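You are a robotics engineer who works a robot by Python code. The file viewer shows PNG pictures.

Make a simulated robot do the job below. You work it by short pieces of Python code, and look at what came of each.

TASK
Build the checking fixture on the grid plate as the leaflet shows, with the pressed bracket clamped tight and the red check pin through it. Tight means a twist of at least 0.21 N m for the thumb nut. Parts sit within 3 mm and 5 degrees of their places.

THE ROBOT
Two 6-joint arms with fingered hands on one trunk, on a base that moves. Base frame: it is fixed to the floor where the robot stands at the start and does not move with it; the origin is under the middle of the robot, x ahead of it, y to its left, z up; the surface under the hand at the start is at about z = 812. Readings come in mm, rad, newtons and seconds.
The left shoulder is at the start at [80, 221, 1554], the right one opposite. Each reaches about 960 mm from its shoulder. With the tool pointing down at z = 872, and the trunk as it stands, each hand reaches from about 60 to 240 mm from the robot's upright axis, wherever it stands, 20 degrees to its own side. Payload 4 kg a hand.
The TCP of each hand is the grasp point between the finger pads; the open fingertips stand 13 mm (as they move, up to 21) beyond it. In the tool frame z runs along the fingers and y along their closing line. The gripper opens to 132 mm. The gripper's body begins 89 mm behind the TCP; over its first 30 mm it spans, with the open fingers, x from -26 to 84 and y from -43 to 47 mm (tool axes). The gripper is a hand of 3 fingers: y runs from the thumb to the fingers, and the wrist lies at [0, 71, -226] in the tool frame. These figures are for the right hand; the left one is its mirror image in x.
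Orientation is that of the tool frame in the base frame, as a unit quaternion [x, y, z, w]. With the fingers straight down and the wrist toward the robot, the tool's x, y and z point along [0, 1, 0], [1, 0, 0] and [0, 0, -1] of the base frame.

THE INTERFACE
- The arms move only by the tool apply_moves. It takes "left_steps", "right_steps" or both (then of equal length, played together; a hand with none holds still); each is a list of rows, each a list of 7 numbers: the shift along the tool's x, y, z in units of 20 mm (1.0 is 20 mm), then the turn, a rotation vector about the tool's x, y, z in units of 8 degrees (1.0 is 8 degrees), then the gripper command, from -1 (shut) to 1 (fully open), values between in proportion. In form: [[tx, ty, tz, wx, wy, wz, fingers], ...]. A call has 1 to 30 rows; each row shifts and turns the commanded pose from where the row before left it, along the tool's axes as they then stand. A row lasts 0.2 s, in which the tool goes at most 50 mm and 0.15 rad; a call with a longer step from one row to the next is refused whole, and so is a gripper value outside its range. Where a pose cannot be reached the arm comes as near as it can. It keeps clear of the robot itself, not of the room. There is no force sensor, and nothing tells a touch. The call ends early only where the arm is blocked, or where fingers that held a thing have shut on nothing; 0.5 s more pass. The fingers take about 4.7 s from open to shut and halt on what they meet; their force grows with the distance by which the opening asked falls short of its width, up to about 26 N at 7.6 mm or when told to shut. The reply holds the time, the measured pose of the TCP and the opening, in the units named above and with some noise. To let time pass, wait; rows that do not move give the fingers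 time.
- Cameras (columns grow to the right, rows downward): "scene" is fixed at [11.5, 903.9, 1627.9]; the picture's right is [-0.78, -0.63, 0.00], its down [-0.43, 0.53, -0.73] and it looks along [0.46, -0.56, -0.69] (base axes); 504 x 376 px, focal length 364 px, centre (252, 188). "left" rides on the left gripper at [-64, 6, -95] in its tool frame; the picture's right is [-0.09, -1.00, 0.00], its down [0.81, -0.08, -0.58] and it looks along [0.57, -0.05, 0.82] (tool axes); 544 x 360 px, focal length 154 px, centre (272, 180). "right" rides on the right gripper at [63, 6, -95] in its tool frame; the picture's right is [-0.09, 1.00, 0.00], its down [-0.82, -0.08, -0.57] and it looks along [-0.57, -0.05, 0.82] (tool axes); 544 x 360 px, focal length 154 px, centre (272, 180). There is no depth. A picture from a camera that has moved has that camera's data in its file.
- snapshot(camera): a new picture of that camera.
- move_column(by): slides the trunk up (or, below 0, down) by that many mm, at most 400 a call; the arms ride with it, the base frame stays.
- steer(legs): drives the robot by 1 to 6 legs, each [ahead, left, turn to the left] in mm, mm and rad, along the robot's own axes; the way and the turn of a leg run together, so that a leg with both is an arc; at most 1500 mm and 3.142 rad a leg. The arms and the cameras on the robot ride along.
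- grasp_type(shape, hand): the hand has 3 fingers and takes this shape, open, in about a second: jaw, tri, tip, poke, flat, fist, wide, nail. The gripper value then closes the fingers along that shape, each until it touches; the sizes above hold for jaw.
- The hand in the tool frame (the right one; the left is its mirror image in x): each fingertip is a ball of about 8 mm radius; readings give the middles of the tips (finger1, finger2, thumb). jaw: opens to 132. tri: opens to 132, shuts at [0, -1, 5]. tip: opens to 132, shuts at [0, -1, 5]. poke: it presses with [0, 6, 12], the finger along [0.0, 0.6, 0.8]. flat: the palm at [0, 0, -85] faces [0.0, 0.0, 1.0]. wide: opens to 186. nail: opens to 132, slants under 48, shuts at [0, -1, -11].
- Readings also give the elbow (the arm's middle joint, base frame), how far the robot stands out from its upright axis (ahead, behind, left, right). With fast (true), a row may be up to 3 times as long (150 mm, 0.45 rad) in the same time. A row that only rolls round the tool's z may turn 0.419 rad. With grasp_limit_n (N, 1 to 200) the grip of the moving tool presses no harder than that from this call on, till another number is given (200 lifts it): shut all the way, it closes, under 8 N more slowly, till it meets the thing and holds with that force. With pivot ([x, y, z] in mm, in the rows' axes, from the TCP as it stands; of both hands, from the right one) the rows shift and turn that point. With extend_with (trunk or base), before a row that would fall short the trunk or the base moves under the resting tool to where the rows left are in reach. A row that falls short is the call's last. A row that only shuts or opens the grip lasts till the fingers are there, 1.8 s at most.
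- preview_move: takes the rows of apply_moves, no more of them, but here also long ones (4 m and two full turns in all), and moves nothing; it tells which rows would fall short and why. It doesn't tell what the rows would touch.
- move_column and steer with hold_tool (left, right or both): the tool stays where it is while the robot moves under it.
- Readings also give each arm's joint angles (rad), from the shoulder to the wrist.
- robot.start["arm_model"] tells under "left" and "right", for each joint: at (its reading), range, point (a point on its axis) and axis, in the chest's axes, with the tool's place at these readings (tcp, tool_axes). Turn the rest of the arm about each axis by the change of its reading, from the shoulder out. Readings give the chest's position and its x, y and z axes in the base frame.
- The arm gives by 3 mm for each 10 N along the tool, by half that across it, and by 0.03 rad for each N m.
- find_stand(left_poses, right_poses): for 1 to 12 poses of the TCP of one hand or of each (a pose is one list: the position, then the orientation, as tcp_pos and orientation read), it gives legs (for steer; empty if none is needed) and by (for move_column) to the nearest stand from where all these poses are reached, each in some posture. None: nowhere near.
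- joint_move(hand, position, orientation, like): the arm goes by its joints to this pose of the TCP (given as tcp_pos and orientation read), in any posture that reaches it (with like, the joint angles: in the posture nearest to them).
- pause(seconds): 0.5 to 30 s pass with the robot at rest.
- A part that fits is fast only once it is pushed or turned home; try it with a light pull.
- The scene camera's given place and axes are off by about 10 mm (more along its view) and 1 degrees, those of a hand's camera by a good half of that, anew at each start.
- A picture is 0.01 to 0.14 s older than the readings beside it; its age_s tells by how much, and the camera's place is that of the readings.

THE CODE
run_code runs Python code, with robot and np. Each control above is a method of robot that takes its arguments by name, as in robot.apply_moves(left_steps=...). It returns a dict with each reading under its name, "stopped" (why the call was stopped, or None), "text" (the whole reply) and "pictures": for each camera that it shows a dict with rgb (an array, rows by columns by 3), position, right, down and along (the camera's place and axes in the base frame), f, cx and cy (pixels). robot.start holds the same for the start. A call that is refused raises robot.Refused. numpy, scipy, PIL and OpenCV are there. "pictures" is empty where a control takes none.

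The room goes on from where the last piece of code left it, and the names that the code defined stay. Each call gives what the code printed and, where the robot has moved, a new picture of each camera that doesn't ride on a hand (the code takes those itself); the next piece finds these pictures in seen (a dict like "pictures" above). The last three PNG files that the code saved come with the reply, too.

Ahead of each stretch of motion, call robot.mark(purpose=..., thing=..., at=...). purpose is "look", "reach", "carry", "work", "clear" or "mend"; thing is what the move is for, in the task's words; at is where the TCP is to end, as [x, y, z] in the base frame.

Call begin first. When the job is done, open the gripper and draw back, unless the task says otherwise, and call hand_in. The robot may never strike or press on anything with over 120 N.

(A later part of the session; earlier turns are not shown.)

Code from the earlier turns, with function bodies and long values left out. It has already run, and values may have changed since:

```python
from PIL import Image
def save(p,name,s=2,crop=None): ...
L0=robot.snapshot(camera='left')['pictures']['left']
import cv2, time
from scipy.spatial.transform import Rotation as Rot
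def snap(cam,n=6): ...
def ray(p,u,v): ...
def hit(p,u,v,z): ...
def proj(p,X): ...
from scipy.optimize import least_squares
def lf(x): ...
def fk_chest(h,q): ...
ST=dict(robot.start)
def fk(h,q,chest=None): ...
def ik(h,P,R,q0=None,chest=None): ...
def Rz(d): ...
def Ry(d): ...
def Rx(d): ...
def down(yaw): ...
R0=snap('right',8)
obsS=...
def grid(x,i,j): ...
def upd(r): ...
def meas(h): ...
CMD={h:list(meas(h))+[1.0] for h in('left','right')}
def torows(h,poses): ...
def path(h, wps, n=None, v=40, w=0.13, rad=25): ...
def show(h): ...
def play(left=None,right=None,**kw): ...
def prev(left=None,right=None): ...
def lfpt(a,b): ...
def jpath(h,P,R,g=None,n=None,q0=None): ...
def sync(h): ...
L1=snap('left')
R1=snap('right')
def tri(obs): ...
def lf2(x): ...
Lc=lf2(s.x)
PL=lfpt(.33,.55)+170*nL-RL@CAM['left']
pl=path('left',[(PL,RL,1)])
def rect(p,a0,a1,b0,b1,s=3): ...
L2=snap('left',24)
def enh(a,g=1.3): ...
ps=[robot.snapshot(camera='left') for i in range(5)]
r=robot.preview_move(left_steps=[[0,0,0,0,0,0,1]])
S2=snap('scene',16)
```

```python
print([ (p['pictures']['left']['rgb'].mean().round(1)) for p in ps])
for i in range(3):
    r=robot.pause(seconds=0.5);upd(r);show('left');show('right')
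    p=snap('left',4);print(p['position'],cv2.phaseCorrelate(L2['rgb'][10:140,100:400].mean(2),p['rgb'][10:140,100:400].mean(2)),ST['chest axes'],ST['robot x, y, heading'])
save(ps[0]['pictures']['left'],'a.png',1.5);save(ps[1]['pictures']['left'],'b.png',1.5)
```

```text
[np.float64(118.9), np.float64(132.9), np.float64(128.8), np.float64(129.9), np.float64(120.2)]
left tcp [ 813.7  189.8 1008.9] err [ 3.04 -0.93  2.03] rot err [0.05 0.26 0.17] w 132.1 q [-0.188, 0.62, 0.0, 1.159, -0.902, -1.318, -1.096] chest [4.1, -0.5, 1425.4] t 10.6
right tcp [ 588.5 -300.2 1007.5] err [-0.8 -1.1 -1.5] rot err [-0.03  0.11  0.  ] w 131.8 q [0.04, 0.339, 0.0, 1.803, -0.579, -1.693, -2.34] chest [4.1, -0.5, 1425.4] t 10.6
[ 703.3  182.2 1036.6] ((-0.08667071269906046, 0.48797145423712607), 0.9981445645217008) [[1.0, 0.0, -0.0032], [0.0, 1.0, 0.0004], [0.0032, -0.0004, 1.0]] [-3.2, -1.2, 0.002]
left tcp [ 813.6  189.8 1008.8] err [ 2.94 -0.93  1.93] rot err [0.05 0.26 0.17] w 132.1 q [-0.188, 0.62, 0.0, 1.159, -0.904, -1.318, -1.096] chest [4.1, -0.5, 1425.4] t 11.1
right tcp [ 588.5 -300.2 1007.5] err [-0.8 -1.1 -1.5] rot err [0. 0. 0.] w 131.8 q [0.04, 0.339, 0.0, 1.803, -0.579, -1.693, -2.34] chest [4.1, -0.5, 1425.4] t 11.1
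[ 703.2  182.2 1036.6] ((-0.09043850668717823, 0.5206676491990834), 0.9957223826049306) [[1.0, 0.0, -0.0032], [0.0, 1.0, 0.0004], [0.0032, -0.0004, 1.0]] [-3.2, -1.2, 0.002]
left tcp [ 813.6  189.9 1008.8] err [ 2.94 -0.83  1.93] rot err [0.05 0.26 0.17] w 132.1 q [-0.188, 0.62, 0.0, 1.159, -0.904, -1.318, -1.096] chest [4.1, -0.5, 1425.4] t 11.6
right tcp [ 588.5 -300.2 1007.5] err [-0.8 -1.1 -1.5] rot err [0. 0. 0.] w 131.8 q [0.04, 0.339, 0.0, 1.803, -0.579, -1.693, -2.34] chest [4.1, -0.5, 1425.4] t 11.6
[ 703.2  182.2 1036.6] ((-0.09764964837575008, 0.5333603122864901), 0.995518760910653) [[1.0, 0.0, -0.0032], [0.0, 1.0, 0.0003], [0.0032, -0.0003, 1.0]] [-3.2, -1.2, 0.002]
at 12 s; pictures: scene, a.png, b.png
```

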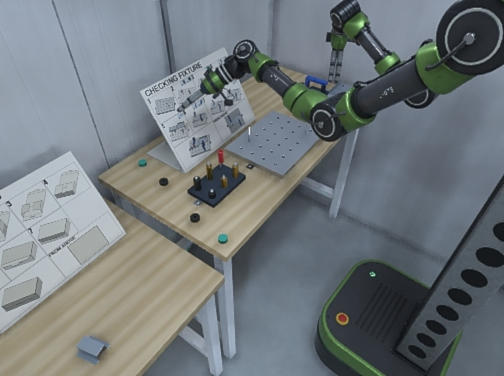

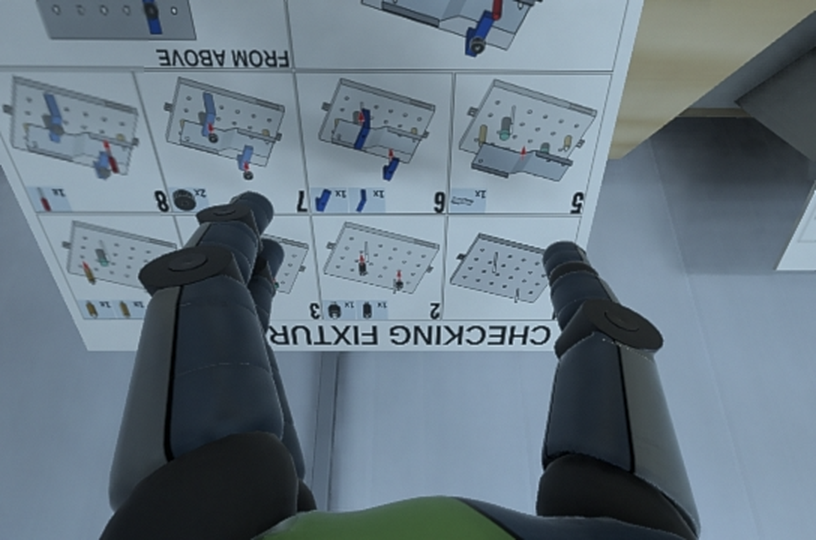

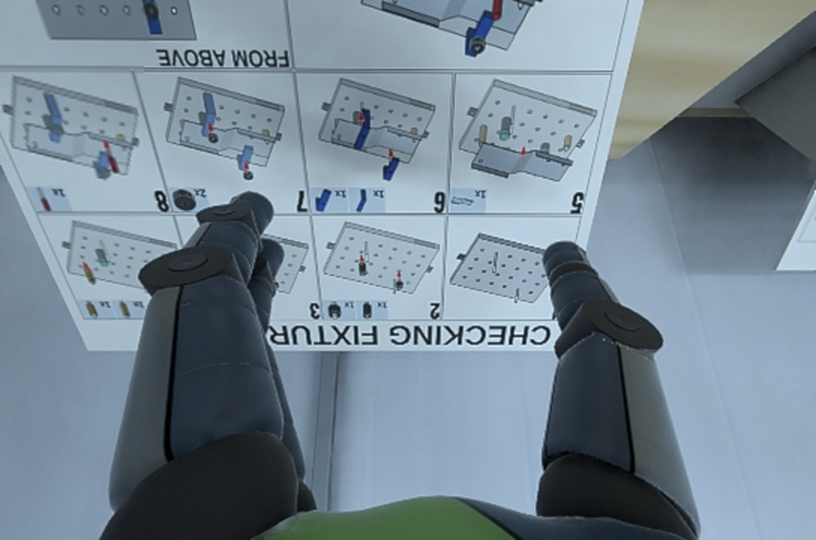

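```python
from scipy.ndimage import map_coordinates, gaussian_filter
from PIL import ImageDraw
def samp(p,uv):
    im=p.get('flt')
    if im is None: im=p['flt']=p['rgb'].astype(np.float32)
    uv=(np.asarray(uv)-.5).astype(np.float32);sh=uv.shape[:-1];uv=uv.reshape(-1,2)
    return np.stack([map_coordinates(im[...,c],[uv[:,1],uv[:,0]],order=1,mode='nearest') for c in range(3)],-1).reshape(*sh,3)
def circ(c,r,n=48):
    a=np.linspace(0,2*np.pi,n,endpoint=False);return np.array(c)+r*np.stack([np.cos(a),np.sin(a),0*a],1)
def camR(p): return np.array([p['right'],p['down'],p['along']]).T
def mkcam(p,pos,R):
    q=dict(p);q['position']=np.array(pos);q['right'],q['down'],q['along']=R.T;return q
def adj(p,x): # correction in the camera's own axes
    R=Rot.from_matrix(camR(p)).as_matrix();return mkcam(p,p['position']+R@x[:3],R@Rot.from_rotvec(np.radians(x[3:6])).as_matrix())
def ortho(p,c,half,s):
    g=np.arange(-half,half+1e-6,1/s);Y,X=np.meshgrid(-g,-g)
    return samp(p,proj(p,np.array(c)+np.stack([X,Y,0*X],-1)))  # up=+x, left=+y
def findhole(p,c,r=4.2,search=5,s=4):
    half=search+r+4;im=ortho(p,c,half,s).mean(2);n=im.shape[0]
    bg=np.median(im);g=np.arange(n)/s-half;YY,XX=np.meshgrid(-g,-g)
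    ring=np.abs(im-bg)<max(8,.08*bg)
    A=np.stack([XX[ring],YY[ring],np.ones(ring.sum())],1);k=np.linalg.lstsq(A,im[ring],rcond=None)[0]
    B=k[0]*XX+k[1]*YY+k[2];d=np.abs(im-B)/B
    dd=np.clip(d/0.45,0,1).astype(np.float32)
    m=int((r+2.5)*s);t=np.hypot(*np.meshgrid(np.arange(-m,m+1),np.arange(-m,m+1)))/s;T=np.clip((r+.3-t)+.5,0,1).astype(np.float32)
    cc=cv2.matchTemplate(dd,T,cv2.TM_CCOEFF_NORMED);i,j=np.unravel_index(cc.argmax(),cc.shape)
    if i in(0,cc.shape[0]-1) or j in(0,cc.shape[1]-1): return None,0
    di=(cc[i-1,j]-cc[i+1,j])/(2*(cc[i-1,j]-2*cc[i,j]+cc[i+1,j]));dj=(cc[i,j-1]-cc[i,j+1])/(2*(cc[i,j-1]-2*cc[i,j]+cc[i,j+1]))
    X=np.array(c)+[half-(i+di+m)/s,half-(j+dj+m)/s,0]
    return proj(p,X),cc[i,j]
PLT=np.array([636.,-20.,812.,3.6])
def hole(i,j,z=0): return grid(PLT,i,j)+[0,0,z]
SKIP={(3,4),(0,1)}
def holes(p,search=6,thr=.8):
    o={};H,W=p['rgb'].shape[:2]
    for i in range(4):
        for j in range(6):
            if (i,j) in SKIP: continue
            if (hole(i,j)-p['position'])@p['along']<10: continue
            uv=proj(p,circ(hole(i,j),6))
            if uv.min()<1 or uv[:,0].max()>W-1 or uv[:,1].max()>H-1: continue
            u,c=findhole(p,hole(i,j),search=search)
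            if c>thr: o[(i,j)]=u
    return o
def pnp(p,o,sp=5,sr=1):
    X=np.array([hole(*k) for k in o]);U=np.array(list(o.values()))
    s=least_squares(lambda x:np.r_[(proj(adj(p,x),X)-U).ravel()/.25,x[:3]/sp,x[3:]/sr],np.zeros(6),loss='soft_l1')
    return adj(p,s.x),s.x,np.std(s.fun[:-6])*.25
def over(p,name,curves=(),pts=(),crop=None,s=2.5,gam=1):
    im=Image.fromarray((255*(p['rgb']/255.)**gam).astype(np.uint8));o=np.zeros(2)
    if crop is not None: crop=tuple(int(c) for c in crop);im=im.crop(crop);o=np.array(crop[:2])
    im=im.resize((int(im.width*s),int(im.height*s)),Image.BICUBIC);d=ImageDraw.Draw(im)
    for c in curves:
        for u,v in (proj(p,c)-o)*s: d.ellipse([u-.8,v-.8,u+.8,v+.8],fill=(255,40,40))
    for u,v in [(np.array(q)-o)*s for q in pts]: d.line([u-4,v,u+4,v],fill=(255,255,0));d.line([u,v-4,u,v+4],fill=(255,255,0))
    if name: im.save(name)
    return im
CC={}
for n,p in dict(R0=R0,R1=R1,L1=L1).items():
    o=holes(p,12);q,x,e=pnp(p,o,20,3);o=holes(q,3);q,x,e=pnp(p,o,20,3);print(n,len(o),x,e,q['position']-p['position']);CC[n]=q
oS={k:np.array(v)/9+[220,60] for k,v in obsS.items()}
SC,xS,e=pnp(S2,oS,12,1);print(xS,e)
over(CC['L1'],'a.png',[circ(hole(i,j),4.2,16) for i in range(4) for j in range(6)],crop=(0,0,200,180),s=6)
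for n,a,b in(('srest',(982,662),(865,318)),('trest',(797,508),(877,648)),('sloc',(1124,482),(520,357)),('tloc',(943,320),(567,692)),('mloc',(1266,328),(152,372)),('nut',(779,982),(1342,208))):
    X=tri([(SC,*(np.array(a)/12+[130,135])),(CC['L1'],*(np.array(b)/9+[150,85]))]);print(n,X,proj(SC,X)-(np.array(a)/12+[130,135]))
for n,a,b in(('cap1',(1116,1233),(801,38)),('cap2',(150,325),(647,520)),('nut2',(404,549),(667,451))):
    X=tri([(SC,*(np.array(a)/12+[130,135])),(CC['L1'],*(np.array(b)/2.5))]);print(n,X,proj(SC,X)-(np.array(a)/12+[130,135]))
```

```text
R0 11 [-0.87  2.3  -4.52  0.06  0.06  0.16] 0.06490286242685794 [-0.79  0.8   5.02]
R1 11 [-2.07  3.92 -1.85 -0.27 -0.07  0.07] 0.04695531142968238 [ 2.81 -0.98  3.77]
L1 10 [-3.55  4.31 12.1  -0.26  0.2   0.47] 0.07826860552021432 [11.9  -2.54 -5.44]
[-4.12  8.64 -2.51 -0.36  0.5  -0.63] 0.08977629778051345
srest [613.02 354.53 836.21] [-0.16 -0.07]
trest [675.63 357.71 856.73] [-0.32 -0.32]
sloc [618.54 292.88 853.21] [-0.09 -0.02]
tloc [675.61 298.88 881.44] [0.11 0.12]
mloc [620.07 233.26 867.35] [ 0. -0.]
nut [595.45 448.43 805.56] [-0.15 -0.07]
cap1 [478.01 451.87 803.43] [-0.01 -0.  ]
cap2 [922.22 383.96 804.76] [-0.14 -0.55]
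nut2 [790.55 401.56 804.81] [-0.15 -0.25]
at 12 s; pictures: a.png
```

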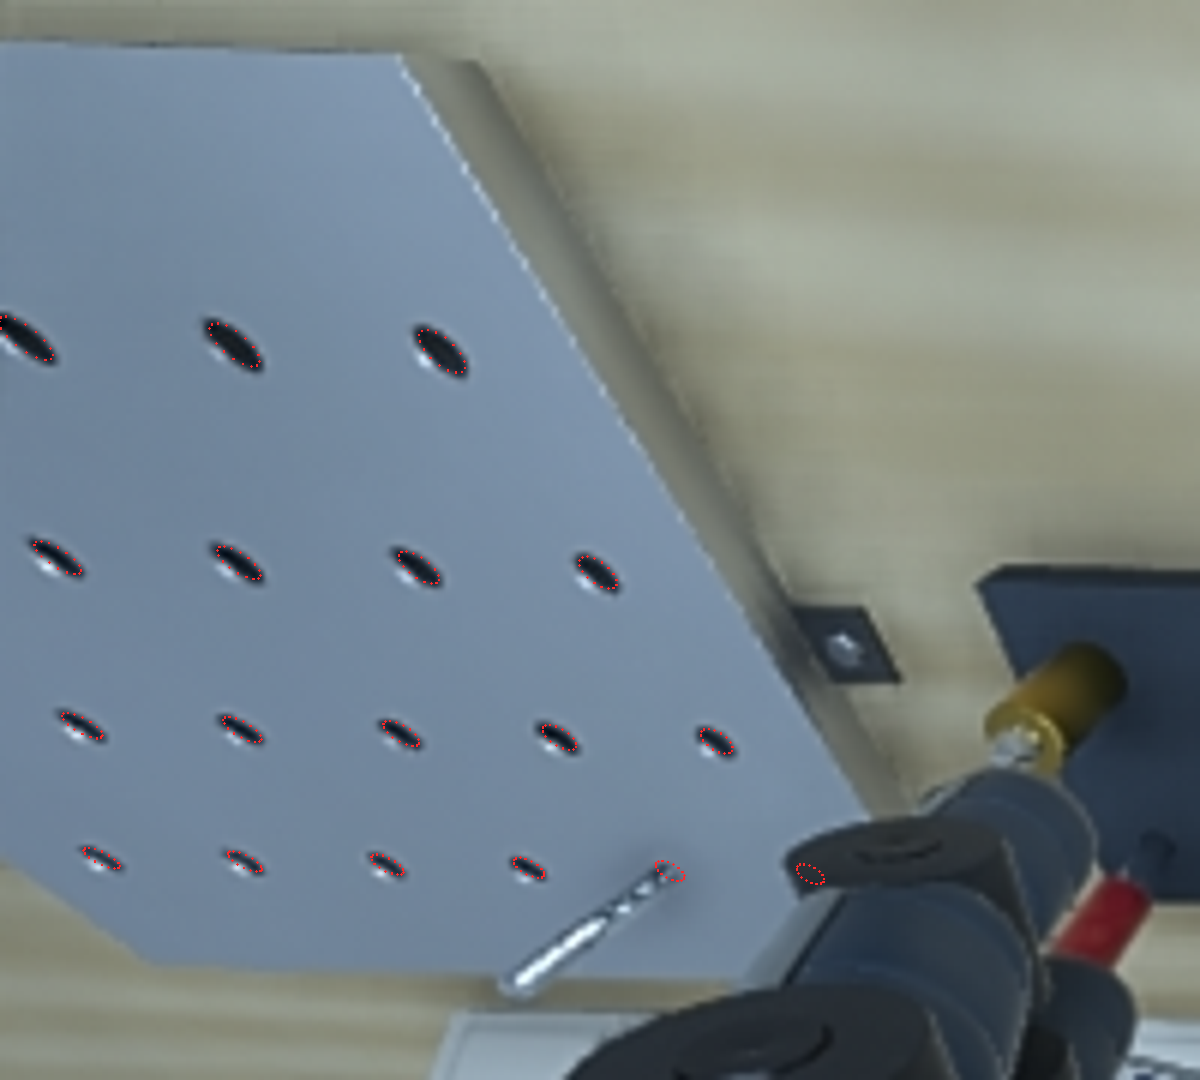

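```python
def gw(w): return float(np.clip(w/66-1,-1,1))
PICS=[]
def pic(h,n=6):
    p=snap(h,n);p['hand']=h;p['meas']=meas(h);p['cmd']=(CMD[h][0].copy(),CMD[h][1].copy());p['tips']=np.array(ST[h+'_fingertips']);p['q']=ST[h+'_joint angles'];p['chest']=ST['chest position'];p['fk']=fk(h,p['q'])[:2];p['base']=ST['robot x, y, heading'];p['id']=len(PICS);PICS.append(p);return p
L2b=pic('left')
robot.mark(purpose='reach',thing='the short black rest',at=[613,354,825])
pl=path('left',[([690,215,960],Ry(-14)@down(-108),gw(110))]);prev(pl)
r=play(pl);L3=pic('left',10);save(L3,'l.png',2.5);print(L3['tips'])
Image.fromarray(enh(rect(L3,0,1,-.05,.9,4))).save('a.png')
```

```text
every row is in reach
left fingertips at the last pose, as now bent (base frame): [[659.0, 148.0, 947.0], [681.0, 140.0, 953.0], [714.0, 286.0, 961.0]]
left tcp [692.1 212.7 960.1] err [ 2.1 -2.3  0.1] rot err [-0.23 -0.04 -0.12] w 110.5 q [-0.136, 0.459, 0.0, 1.428, -0.714, -1.506, -1.758] chest [3.7, -0.3, 1425.4] t 13.1
[[-12.3  61.5   6.3]
 [ 12.5  62.4   6.4]
 [  0.2 -61.9   5. ]]
at 13 s; pictures: scene, l.png, a.png
```

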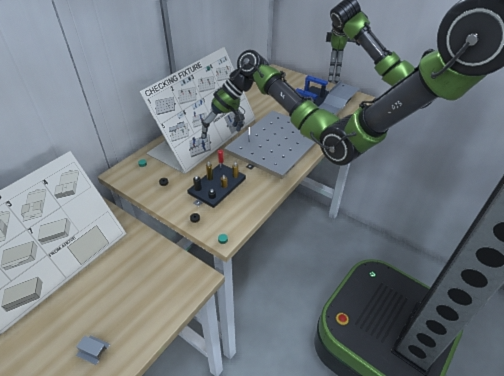

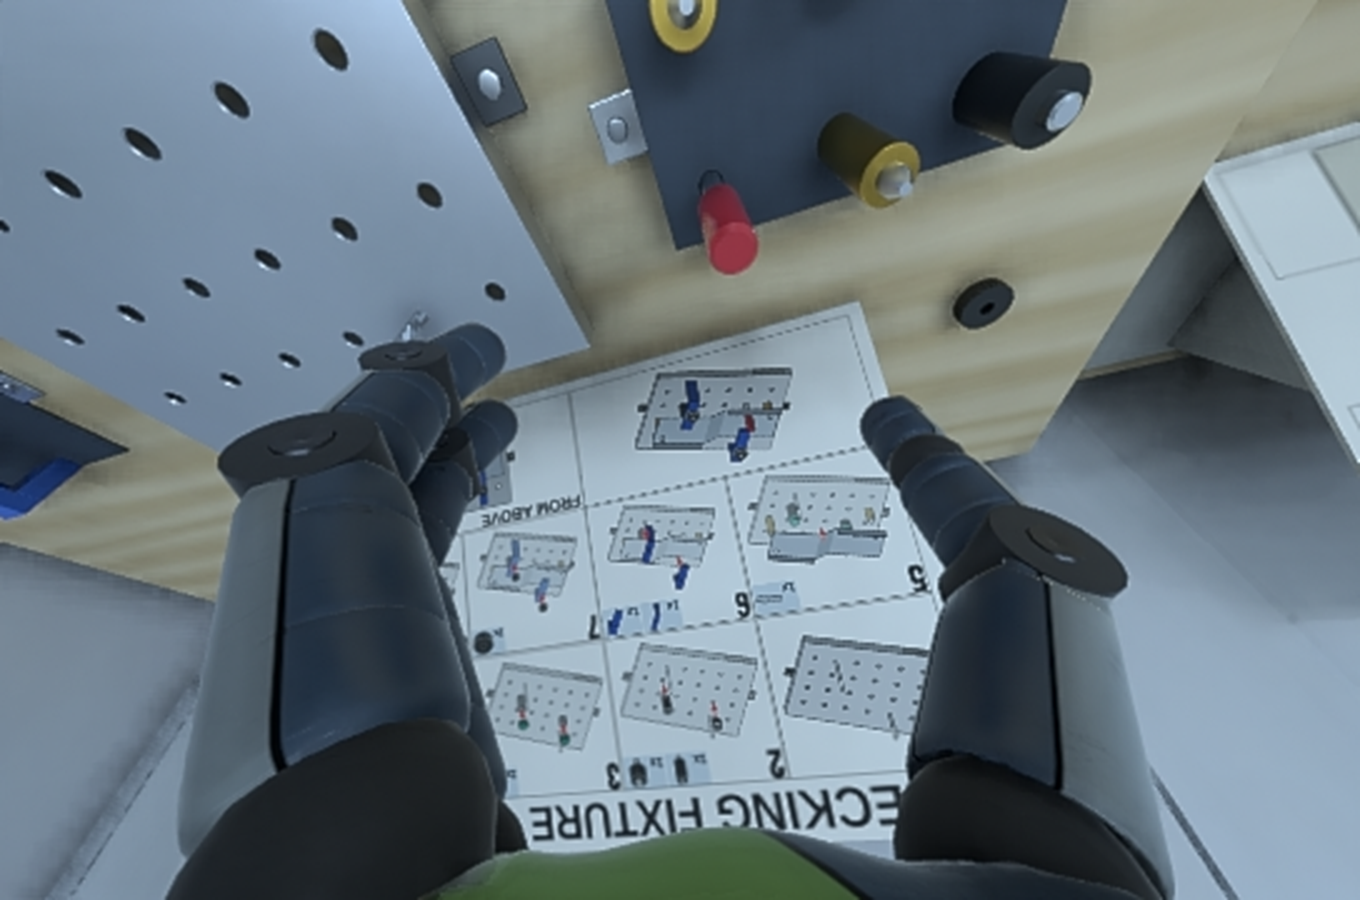

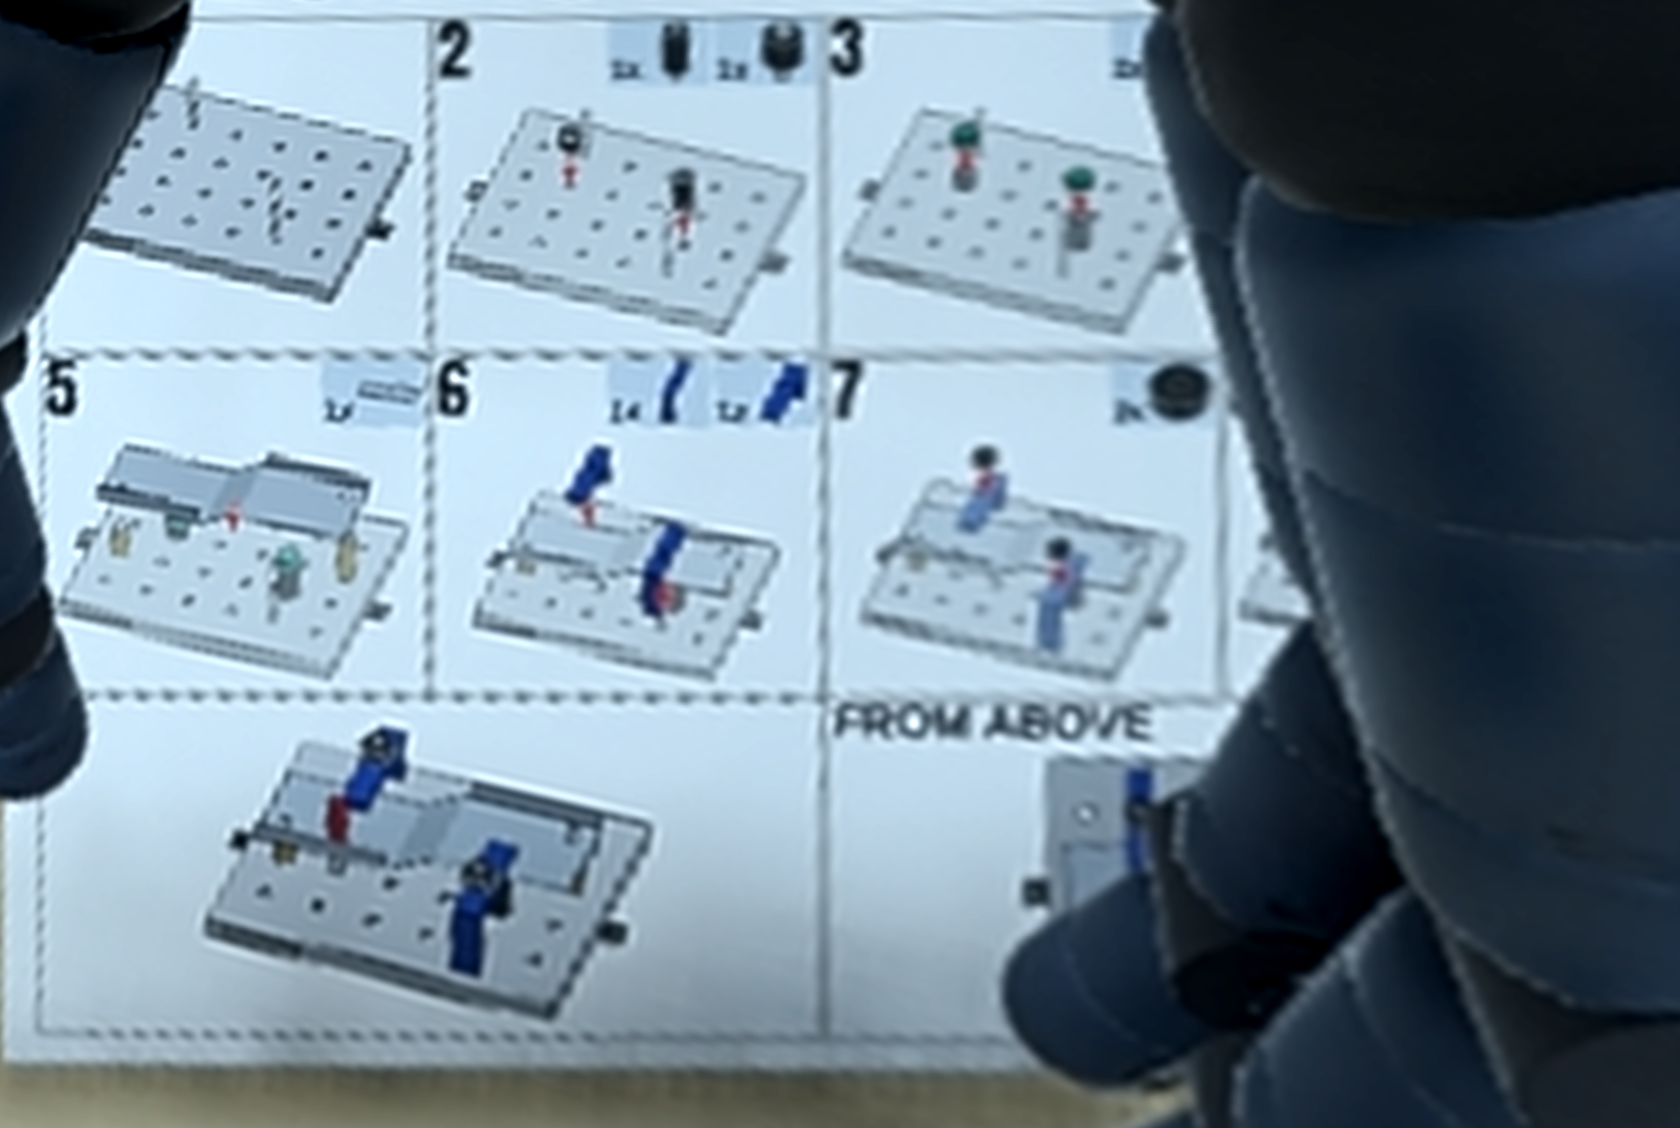

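```python
o=holes(L3,12);q,x,e=pnp(L3,o,20,3);o=holes(q,3);q,x,e=pnp(L3,o,20,3);print(len(o),x,e,q['position']-L3['position']);CC['L3']=q;xL3=x
def sph(p,c,r,n=36):
    d=np.array(c)-p['position'];d/=np.linalg.norm(d);a=np.cross(d,p['down']);a/=np.linalg.norm(a);b=np.cross(d,a);t=np.linspace(0,2*np.pi,n,endpoint=False)
    return c+r*(np.outer(np.cos(t),a)+np.outer(np.sin(t),b))
def tipsW(p): return p['meas'][0]+p['tips']@p['meas'][1].T
for p in(L2b,L3): print(p['meas'][1].T@(p['position']-p['meas'][0]),(p['meas'][1].T@camR(p)).T.round(4).tolist())
a=over(L3,None,[sph(L3,t,8) for t in tipsW(L3)],crop=(150,115,400,205),s=6,gam=.7)
b=over(L2b,None,[sph(L2b,t,8) for t in tipsW(L2b)],crop=(150,115,400,205),s=6,gam=.7)
Image.fromarray(np.vstack([a,b])).save('a.png')
for n,a,b in(('trest',(797,508),(1066,110)),('tloc',(943,320),(903,190)),('nut2',(404,549),(987,307)),('pin',(1085,200),(733,248))):
    X=tri([(SC,*(np.array(a)/12+[130,135])),(CC['L3'],*(np.array(b)/2.5))]);print(n,X,proj(SC,X)-(np.array(a)/12+[130,135]))
```

```text
10 [-3.5   3.39 11.42 -0.19  0.2   0.25] 0.09414654781393891 [ 9.88 -5.51 -5.11]
[-63.85   5.21 -94.43] [[-0.0939, -0.9956, 0.0021], [0.8155, -0.0781, -0.5734], [0.5711, -0.0521, 0.8193]]
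[-65.21   3.5  -94.08] [[-0.0941, -0.9955, 0.001], [0.8141, -0.0774, -0.5755], [0.573, -0.0534, 0.8178]]
trest [672.08 360.2  859.65] [-0.17 -0.12]
tloc [676.84 298.25 880.92] [-0.02 -0.02]
nut2 [788.17 403.27 807.21] [-0.18 -0.21]
pin [680.77 238.61 883.65] [-0.04 -0.02]
at 13 s; pictures: a.png
```

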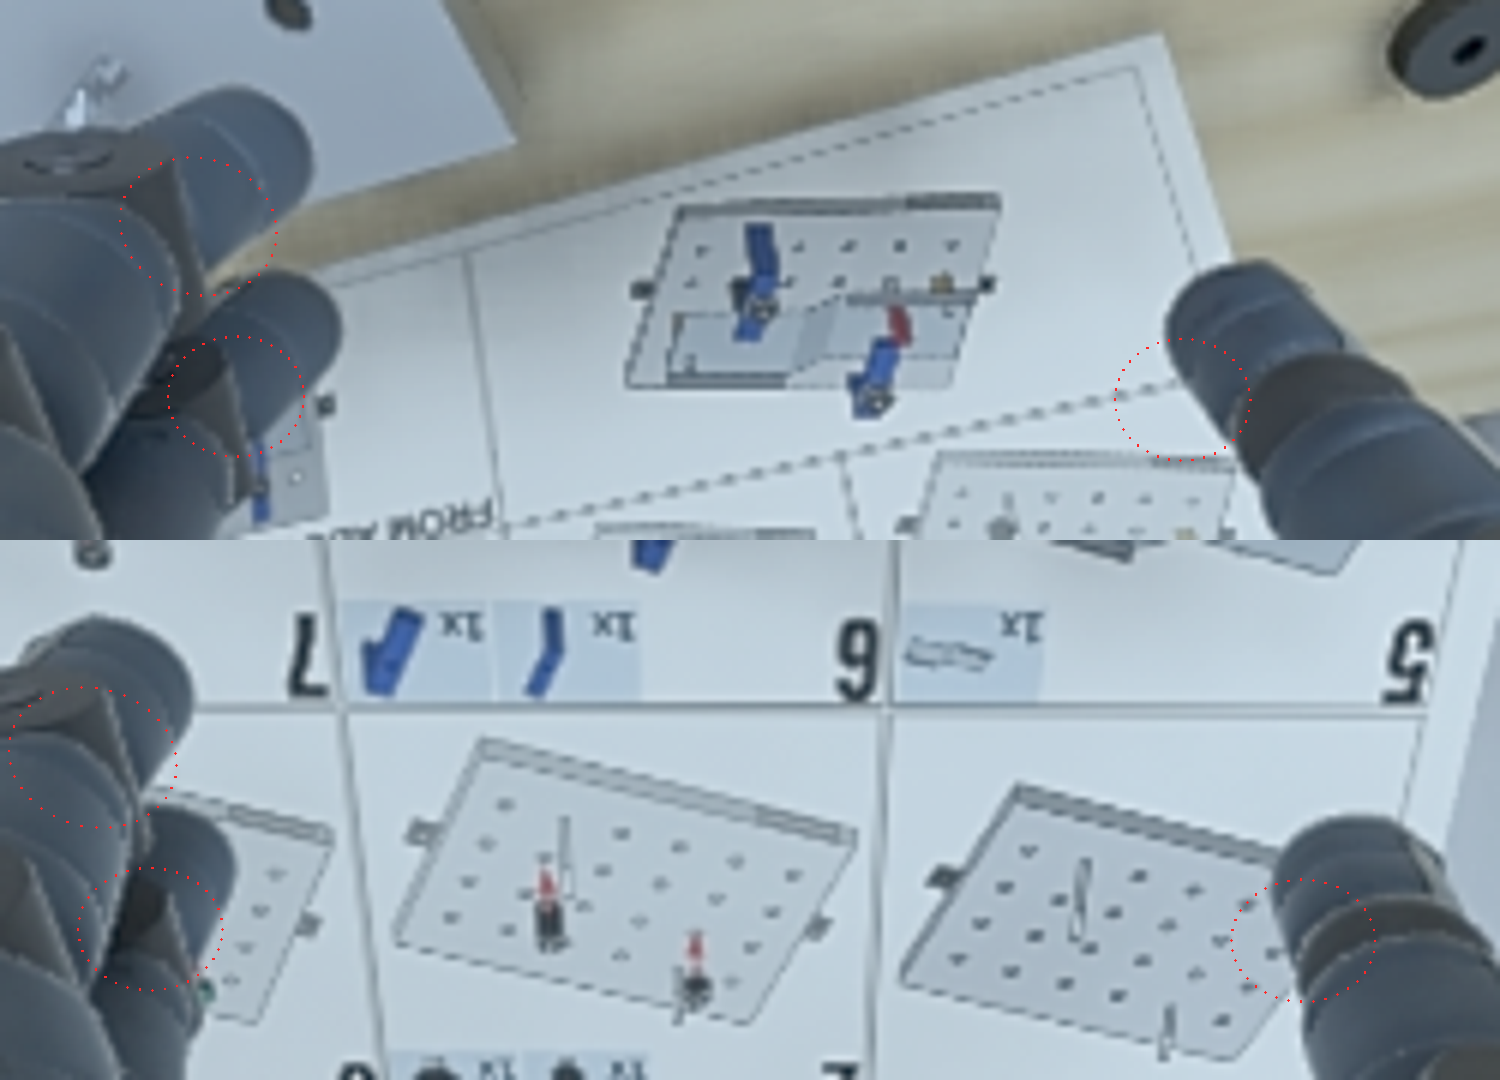

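```python
TO=[(L3,np.array([(243,158),(283,332),(1228,322)])/6+[150,115]),(L2b,np.array([(122,150),(175,328),(1340,345)])/6+[150,115])]
s=least_squares(lambda x:np.r_[np.concatenate([(proj(adj(p,x),tipsW(p))-u).ravel() for p,u in TO]),(x[3:]-xL3[3:])/.1],np.zeros(6));print(s.x,s.fun)
for p in (L2b,L3):
    for k in('cmd','meas','fk'): print(k,p[k][1].T@(p['position']-p[k][0]))
print(Rot.from_quat(robot.start['left_orientation']).as_matrix().T@(L0['position']-robot.start['left_tcp_pos']))
print(Rot.from_quat([0.996, -0.001, 0.087, -0.003]).as_matrix().T@(L1['position']-[557.8, 397.9, 1021.7]))
print(Rot.from_quat(robot.start['right_orientation']).as_matrix().T@(R0['position']-robot.start['right_tcp_pos']))
print(Rot.from_quat([-0.259, 0.966, 0.0, 0.001]).as_matrix().T@(R1['position']-[589.3, -299.1, 1009.0]))
a=over(adj(L3,xL3),None,[sph(L3,t,8) for t in tipsW(L3)],crop=(150,115,400,205),s=6,gam=.7)
b=over(adj(L2b,xL3),None,[sph(L2b,t,8) for t in tipsW(L2b)],crop=(150,115,400,205),s=6,gam=.7)
Image.fromarray(np.vstack([a,b])).save('a.png')
```

```text
[-5.54  7.85  1.27 -0.2   0.21  0.26] [-1.08 -0.26 -2.11  0.66 -0.74  2.06  1.44 -0.56  1.58 -0.03  0.79 -1.75
 -0.04  0.07  0.06]
cmd [-59.89   6.26 -94.22]
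meas [-63.85   5.21 -94.43]
fk [-63.12   5.03 -89.74]
cmd [-62.73   4.61 -93.56]
meas [-65.21   3.5  -94.08]
fk [-62.24   1.87 -90.37]
[-63.54   5.05 -96.1 ]
[-63.     4.9  -96.01]
[ 64.24   4.9  -93.68]
[ 66.27   6.47 -95.53]
at 13 s; pictures: a.png
```

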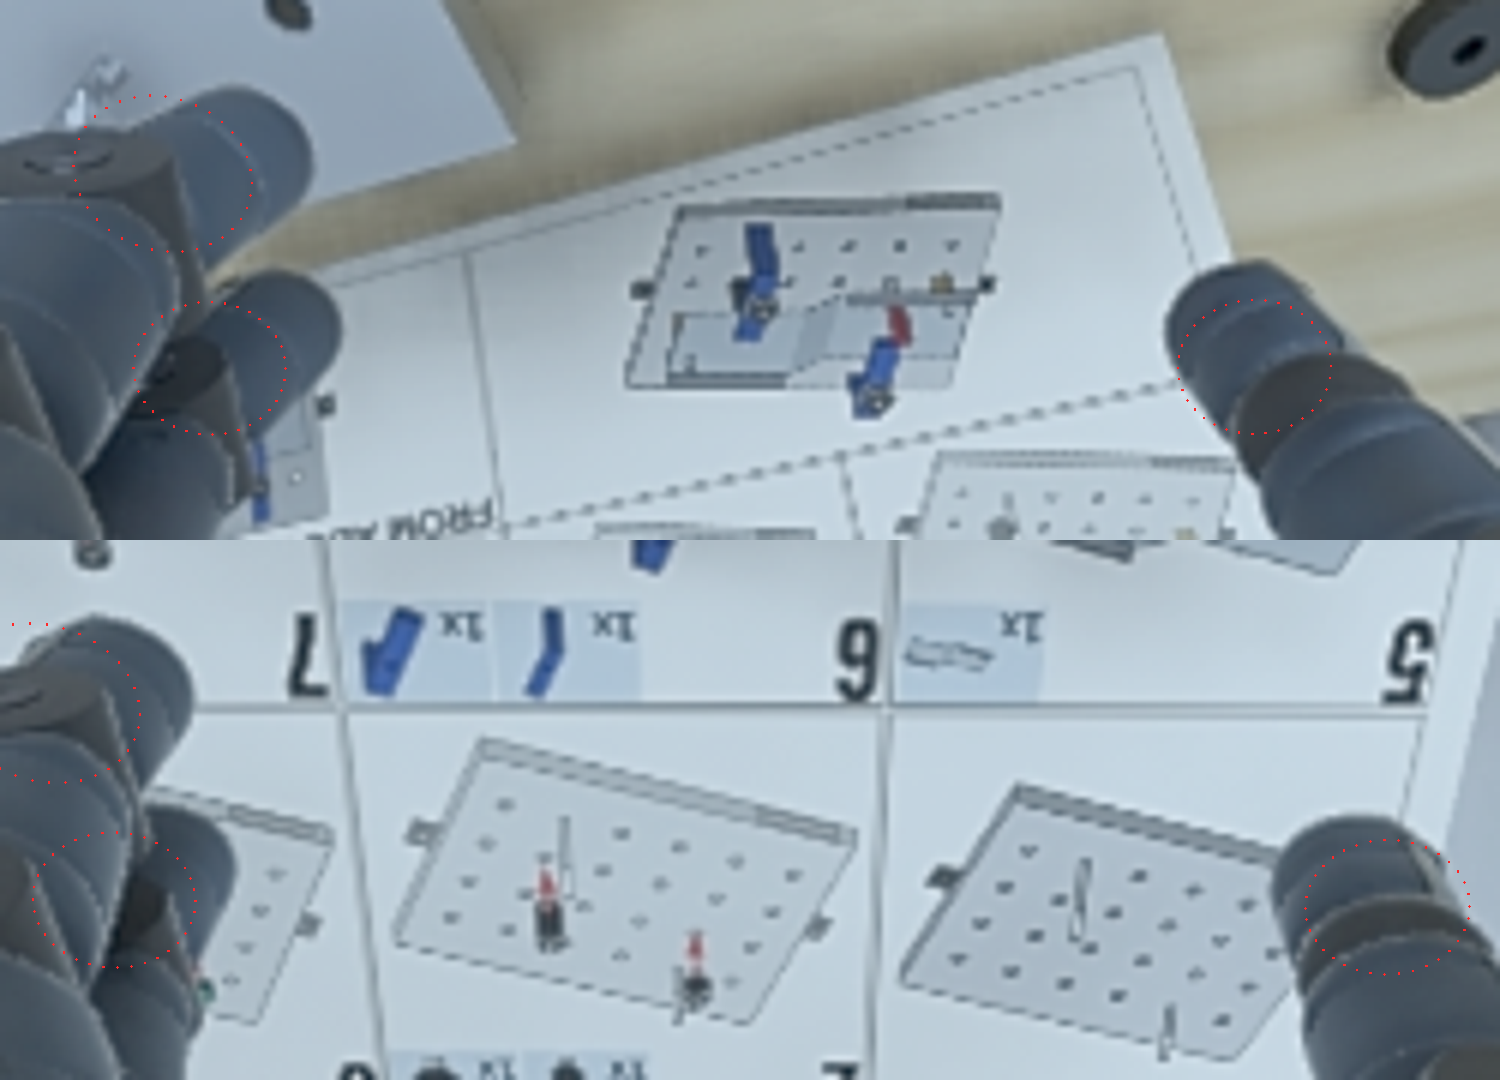

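```python
HO={}
for n,p in dict(R0=R0,R1=R1,L1=L1,L3=L3).items():
    o=HO[n]=holes(CC[n],3,.7)
    X=np.array([hole(*k) for k in o]);U=np.array(list(o.values()))
    def f(x):
        q=adj(p,x);q['f']=x[6];return (proj(q,X)-U).ravel()
    s=least_squares(f,np.r_[np.zeros(6),154.5]);J=s.jac;sd=np.sqrt(np.diag(np.linalg.inv(J.T@J)))*np.std(s.fun)*1.2
    print(n,len(o),s.x,sd,np.std(s.fun))
R0['meas']=(np.array(robot.start['right_tcp_pos']),Rot.from_quat(robot.start['right_orientation']).as_matrix());R0['tips']=np.array(robot.start['right_fingertips'])
R1['meas']=(np.array([589.3, -299.1, 1009.0]),Rot.from_quat([-0.259, 0.966, 0.0, 0.001]).as_matrix());R1['tips']=R0['tips']
L1['meas']=(np.array([557.8, 397.9, 1021.7]),Rot.from_quat([0.996, -0.001, 0.087, -0.003]).as_matrix());L1['tips']=np.array(robot.start['left_fingertips'])
a=over(R0,None,[sph(R0,t,8) for t in tipsW(R0)],crop=(150,115,400,205),s=6,gam=.7)
b=over(CC['R0'],None,[sph(R0,t,8) for t in tipsW(R0)],crop=(150,115,400,205),s=6,gam=.7)
Image.fromarray(np.vstack([a,b])).save('a.png')
```

```text
R0 15 [ -1.12   2.21  -4.57   0.05   0.11   0.18 154.53] [0.53 0.48 0.55 0.11 0.09 0.06 0.33] 0.05929114717010559
R1 13 [  0.16  11.06  17.52   0.91  -0.79   0.04 143.34] [1.21 3.41 6.92 0.58 0.36 0.11 4.03] 0.19927760450795845
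L1 15 [ -3.31   2.96  12.09  -0.35   0.01   0.38 155.45] [0.66 2.21 1.11 0.25 0.19 0.08 1.57] 0.08804757537124824
L3 15 [ -3.42   4.1   12.47  -0.06   0.29   0.26 153.29] [0.19 0.64 0.43 0.11 0.09 0.06 0.56] 0.09876859167090504
at 13 s; pictures: a.png
```

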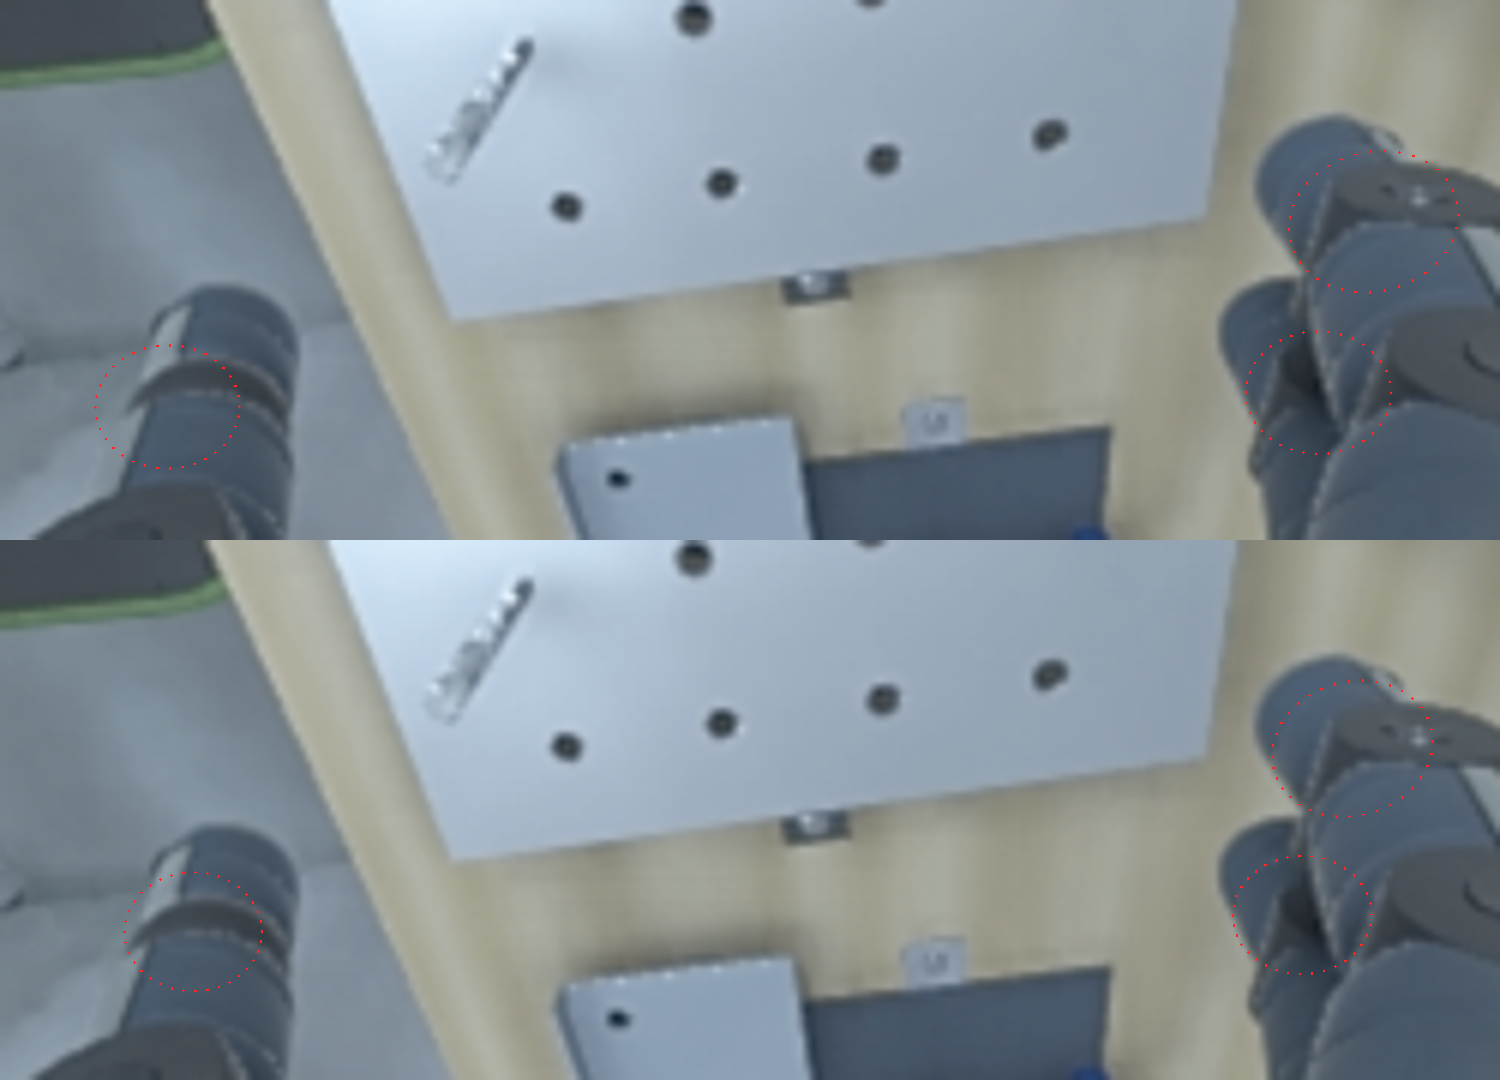

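```python
def ortho3(M): return Rot.from_matrix(M).as_matrix()
NOM={'left':(np.array([-63.7,5.8,-95.]),ortho3(np.mean([p['meas'][1].T@camR(p) for p in(L1,L2b,L3)],0))),
     'right':(np.array([63.3,5.8,-95.]),ortho3(np.mean([p['meas'][1].T@camR(p) for p in(R0,R1)],0)))}
L1['hand']='left';R0['hand']=R1['hand']='right'
def camtool(p): # tool pose implied by the camera's reported pose
    t,Rc=NOM[p['hand']];R=ortho3(camR(p))@Rc.T;return p['position']-R@t,R
def toolcam(p,x): # camera in the tool frame
    t,Rc=NOM[p['hand']];return adj(mkcam(p,t,Rc),x)
TO=TO[:2]+[(R0,np.array([(1328,183),(1282,335),(228,345)])/6+[150,115])]
HO['R1']=holes(CC['R1'],3,.8)
OBS=[(R0,HO['R0']),(R1,HO['R1']),(L1,HO['L1']),(L3,HO['L3'])]
def res(x):
    M={'left':x[:6],'right':x[6:12]};pl=x[12:16];r=[]
    for p,u in TO: r.append((proj(toolcam(p,M[p['hand']]),p['tips'])-u).ravel()/1.)
    for k,(p,o) in enumerate(OBS):
        e=x[16+6*k:22+6*k];q=adj(adj(p,M[p['hand']]),e)
        r.append((proj(q,np.array([grid(pl,*kk) for kk in o]))-np.array(list(o.values()))).ravel()/.15);r.append(e/np.array([1,1,1,.1,.1,.1]))
    return np.concatenate(r)
s=least_squares(res,np.r_[np.zeros(12),PLT,np.zeros(6*len(OBS))]);print(s.x[:6],s.x[6:12],s.x[12:16]);print(s.x[16:].reshape(-1,6));print(s.fun[:18])
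```

```text
[-4.64  6.53  1.83 -0.23  0.39  0.11] [ -3.52   6.45 -10.47  -0.18   0.16  -0.2 ] [632.31 -21.07 820.51   3.93]
[[-0.33  0.93 -0.69  0.02  0.01  0.02]
 [ 0.56  0.61  0.32 -0.05 -0.01  0.01]
 [ 0.25 -0.62  0.31  0.01 -0.03  0.08]
 [-0.66 -0.15  0.6   0.01  0.02 -0.1 ]]
[ 0.25 -1.1  -1.03  0.07  1.04  1.94  0.05  0.01  0.28  0.54 -0.32 -0.72
 -0.33 -1.33 -0.29  0.11  0.45  0.06]
at 13 s; pictures: none, as the robot has not moved
```

```python
MNT={'left':s.x[:6].copy(),'right':s.x[6:12].copy()};PLT=s.x[12:16].copy()
def cam(p): return adj(p,MNT[p['hand']])
def loc(p,search=4,thr=.8,verbose=True,skip=()):
    q=cam(p);o={k:v for k,v in holes(q,search,thr).items() if k not in skip}
    if len(o)<2:
        print('no holes');return q
    q2,x,e=pnp(q,o,1.5,.12);p['holes']=o
    if verbose: print('loc',len(o),'shift',q2['position']-q['position'],'rot',x[3:],'rms',round(e,3))
    return q2
SC,xS,e=pnp(S2,oS,12,1);print(xS,e)
for n,p in dict(R0=R0,R1=R1,L1=L1,L3=L3).items(): CC[n]=loc(p)
sr=tri([(SC,*(np.array((982,662))/12+[130,135])),(CC['L1'],*(np.array((865,318))/9+[150,85]))]);print(sr)
RG=down(-120)
pl=path('left',[([sr[0],sr[1],915],RG,gw(44))],n=8);prev(pl)
r=play(pl);L4=pic('left',8);print(L4['tips']);q=loc(L4);over(q,'l.png',[circ(sr,5)]+[sph(q,t,8) for t in camtool(L4)[0]+L4['tips']@camtool(L4)[1].T])
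print(camtool(L4)[0])
```

```text
[ 3.69  4.85 -8.01 -0.31  0.36 -0.88] 0.0896359286429253
loc 11 shift [-0.26 -0.26  1.08] rot [ 0.01 -0.    0.02] rms 0.074
loc 11 shift [0.47 0.81 0.18] rot [-0.04 -0.01  0.  ] rms 0.05
loc 10 shift [-0.38 -0.11 -0.76] rot [0.01 0.01 0.06] rms 0.078
loc 10 shift [ 0.21 -0.8  -0.21] rot [ 0.01  0.05 -0.06] rms 0.096
[606.94 353.41 844.76]
every row is in reach
left fingertips at the last pose, as now bent (base frame): [[566.0, 305.0, 909.0], [587.0, 293.0, 909.0], [639.0, 407.0, 909.0]]
left tcp [607.5 353.1 913.6] err [ 0.56 -0.31 -1.4 ] rot err [ 0.11 -0.03 -0.02] w 43.7 q [0.145, 0.323, 0.0, 1.534, -0.538, -1.401, -2.271] chest [4.2, 0.7, 1423.7] t 15.9
[[-12.5  29.2   5.7]
 [ 12.1  29.    5.3]
 [  0.4 -30.7   3.6]]
loc 5 shift [0.53 1.27 0.16] rot [0.01 0.01 0.  ] rms 0.208
[607.13 353.29 912.97]
at 16 s; pictures: scene, l.png
```

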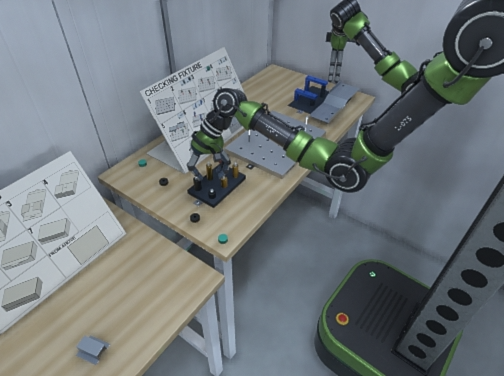

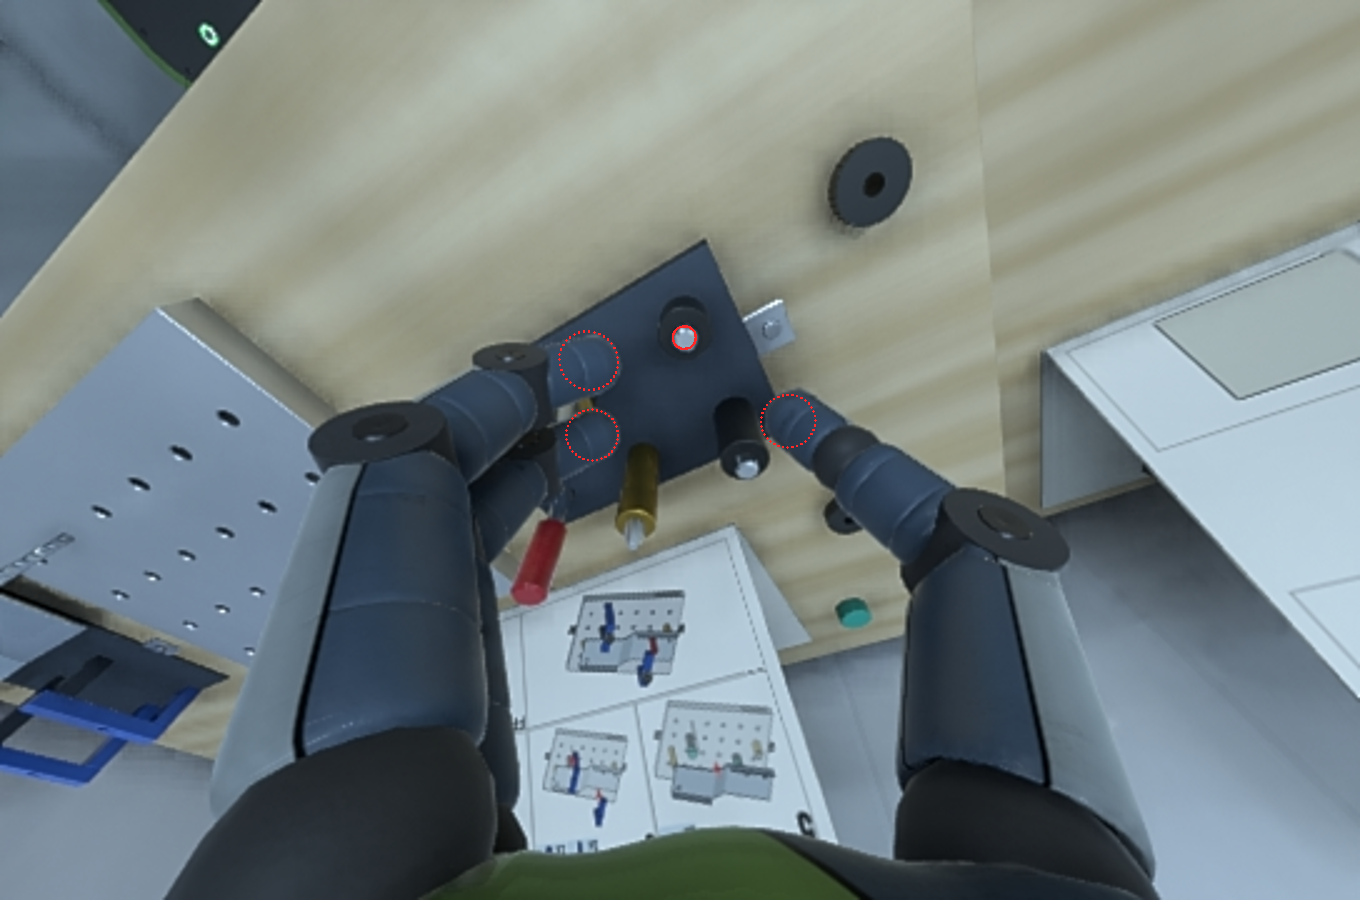

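```python
CC['L4']=q
tc=toolcam(L4,MNT['left'])
def hitx(p,u,v,x,ax=0):
    o,d=ray(p,u,v);return o+d*(x-o[ax])/d[ax]
for n,(u,v,x) in dict(pip=(380,430,-24),dip=(510,357,-22),tpip=(1005,522,-12),tdip=(850,440,-10)).items(): print(n,hitx(tc,u/2.5,v/2.5,x))
def T(**kw):
    ob=[(CC[k],*(np.array(v)/2.5)) for k,v in kw.items()];X=tri(ob);print(X,[np.round(proj(p,X)-[u,v],1) for p,u,v in ob]);return X
T(L1=(652.5,246),L4=(705,240));T(L1=(654,378),L4=(775,398))
T(L1=(615.3,300.8),L4=(685,338));T(L1=(618.6,392.5),L4=(747,468),L3=(1066,110));T(L1=(747.8,270.3),L4=(874,184))
T(L1=(647,520),L4=(855,615));T(L1=(200,26),L4=(197,298));T(L1=(167,22),L4=(157,309))
over(L4,'a.png',crop=(195,85,335,250),s=8,gam=.6)
over(L3,'b.png',crop=(235,0,445,115),s=7,gam=.6)
```

```text
pip [-24.    48.62 -51.27]
dip [-22.    42.59 -18.07]
tpip [-12.   -53.59 -48.33]
tdip [-10.   -35.66 -21.34]
[580.49 376.42 810.16] [array([-0., -0.]), array([ 0.1, -0. ])]
[595.03 381.21 945.93] [array([-3.2, -2.5]), array([10.6,  2.1])]
[606.64 353.8  846.26] [array([0., 0.]), array([-0.,  0.])]
[666.31 357.79 870.68] [array([ 0. , -0.2]), array([0. , 0.2]), array([0.1, 0.2])]
[589.37 447.51 815.6 ] [array([0.3, 0.4]), array([-0.8, -0.4])]
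[934.53 384.64 801.87] [array([ 0.2, -0.1]), array([-0.3,  0.2])]
[497.04 129.79 801.92] [array([-0.1,  0.2]), array([ 0. , -0.2])]
[496.78 128.88 819.78] [array([-0.3,  0.5]), array([ 0.1, -0.6])]
at 16 s; pictures: a.png, b.png
```

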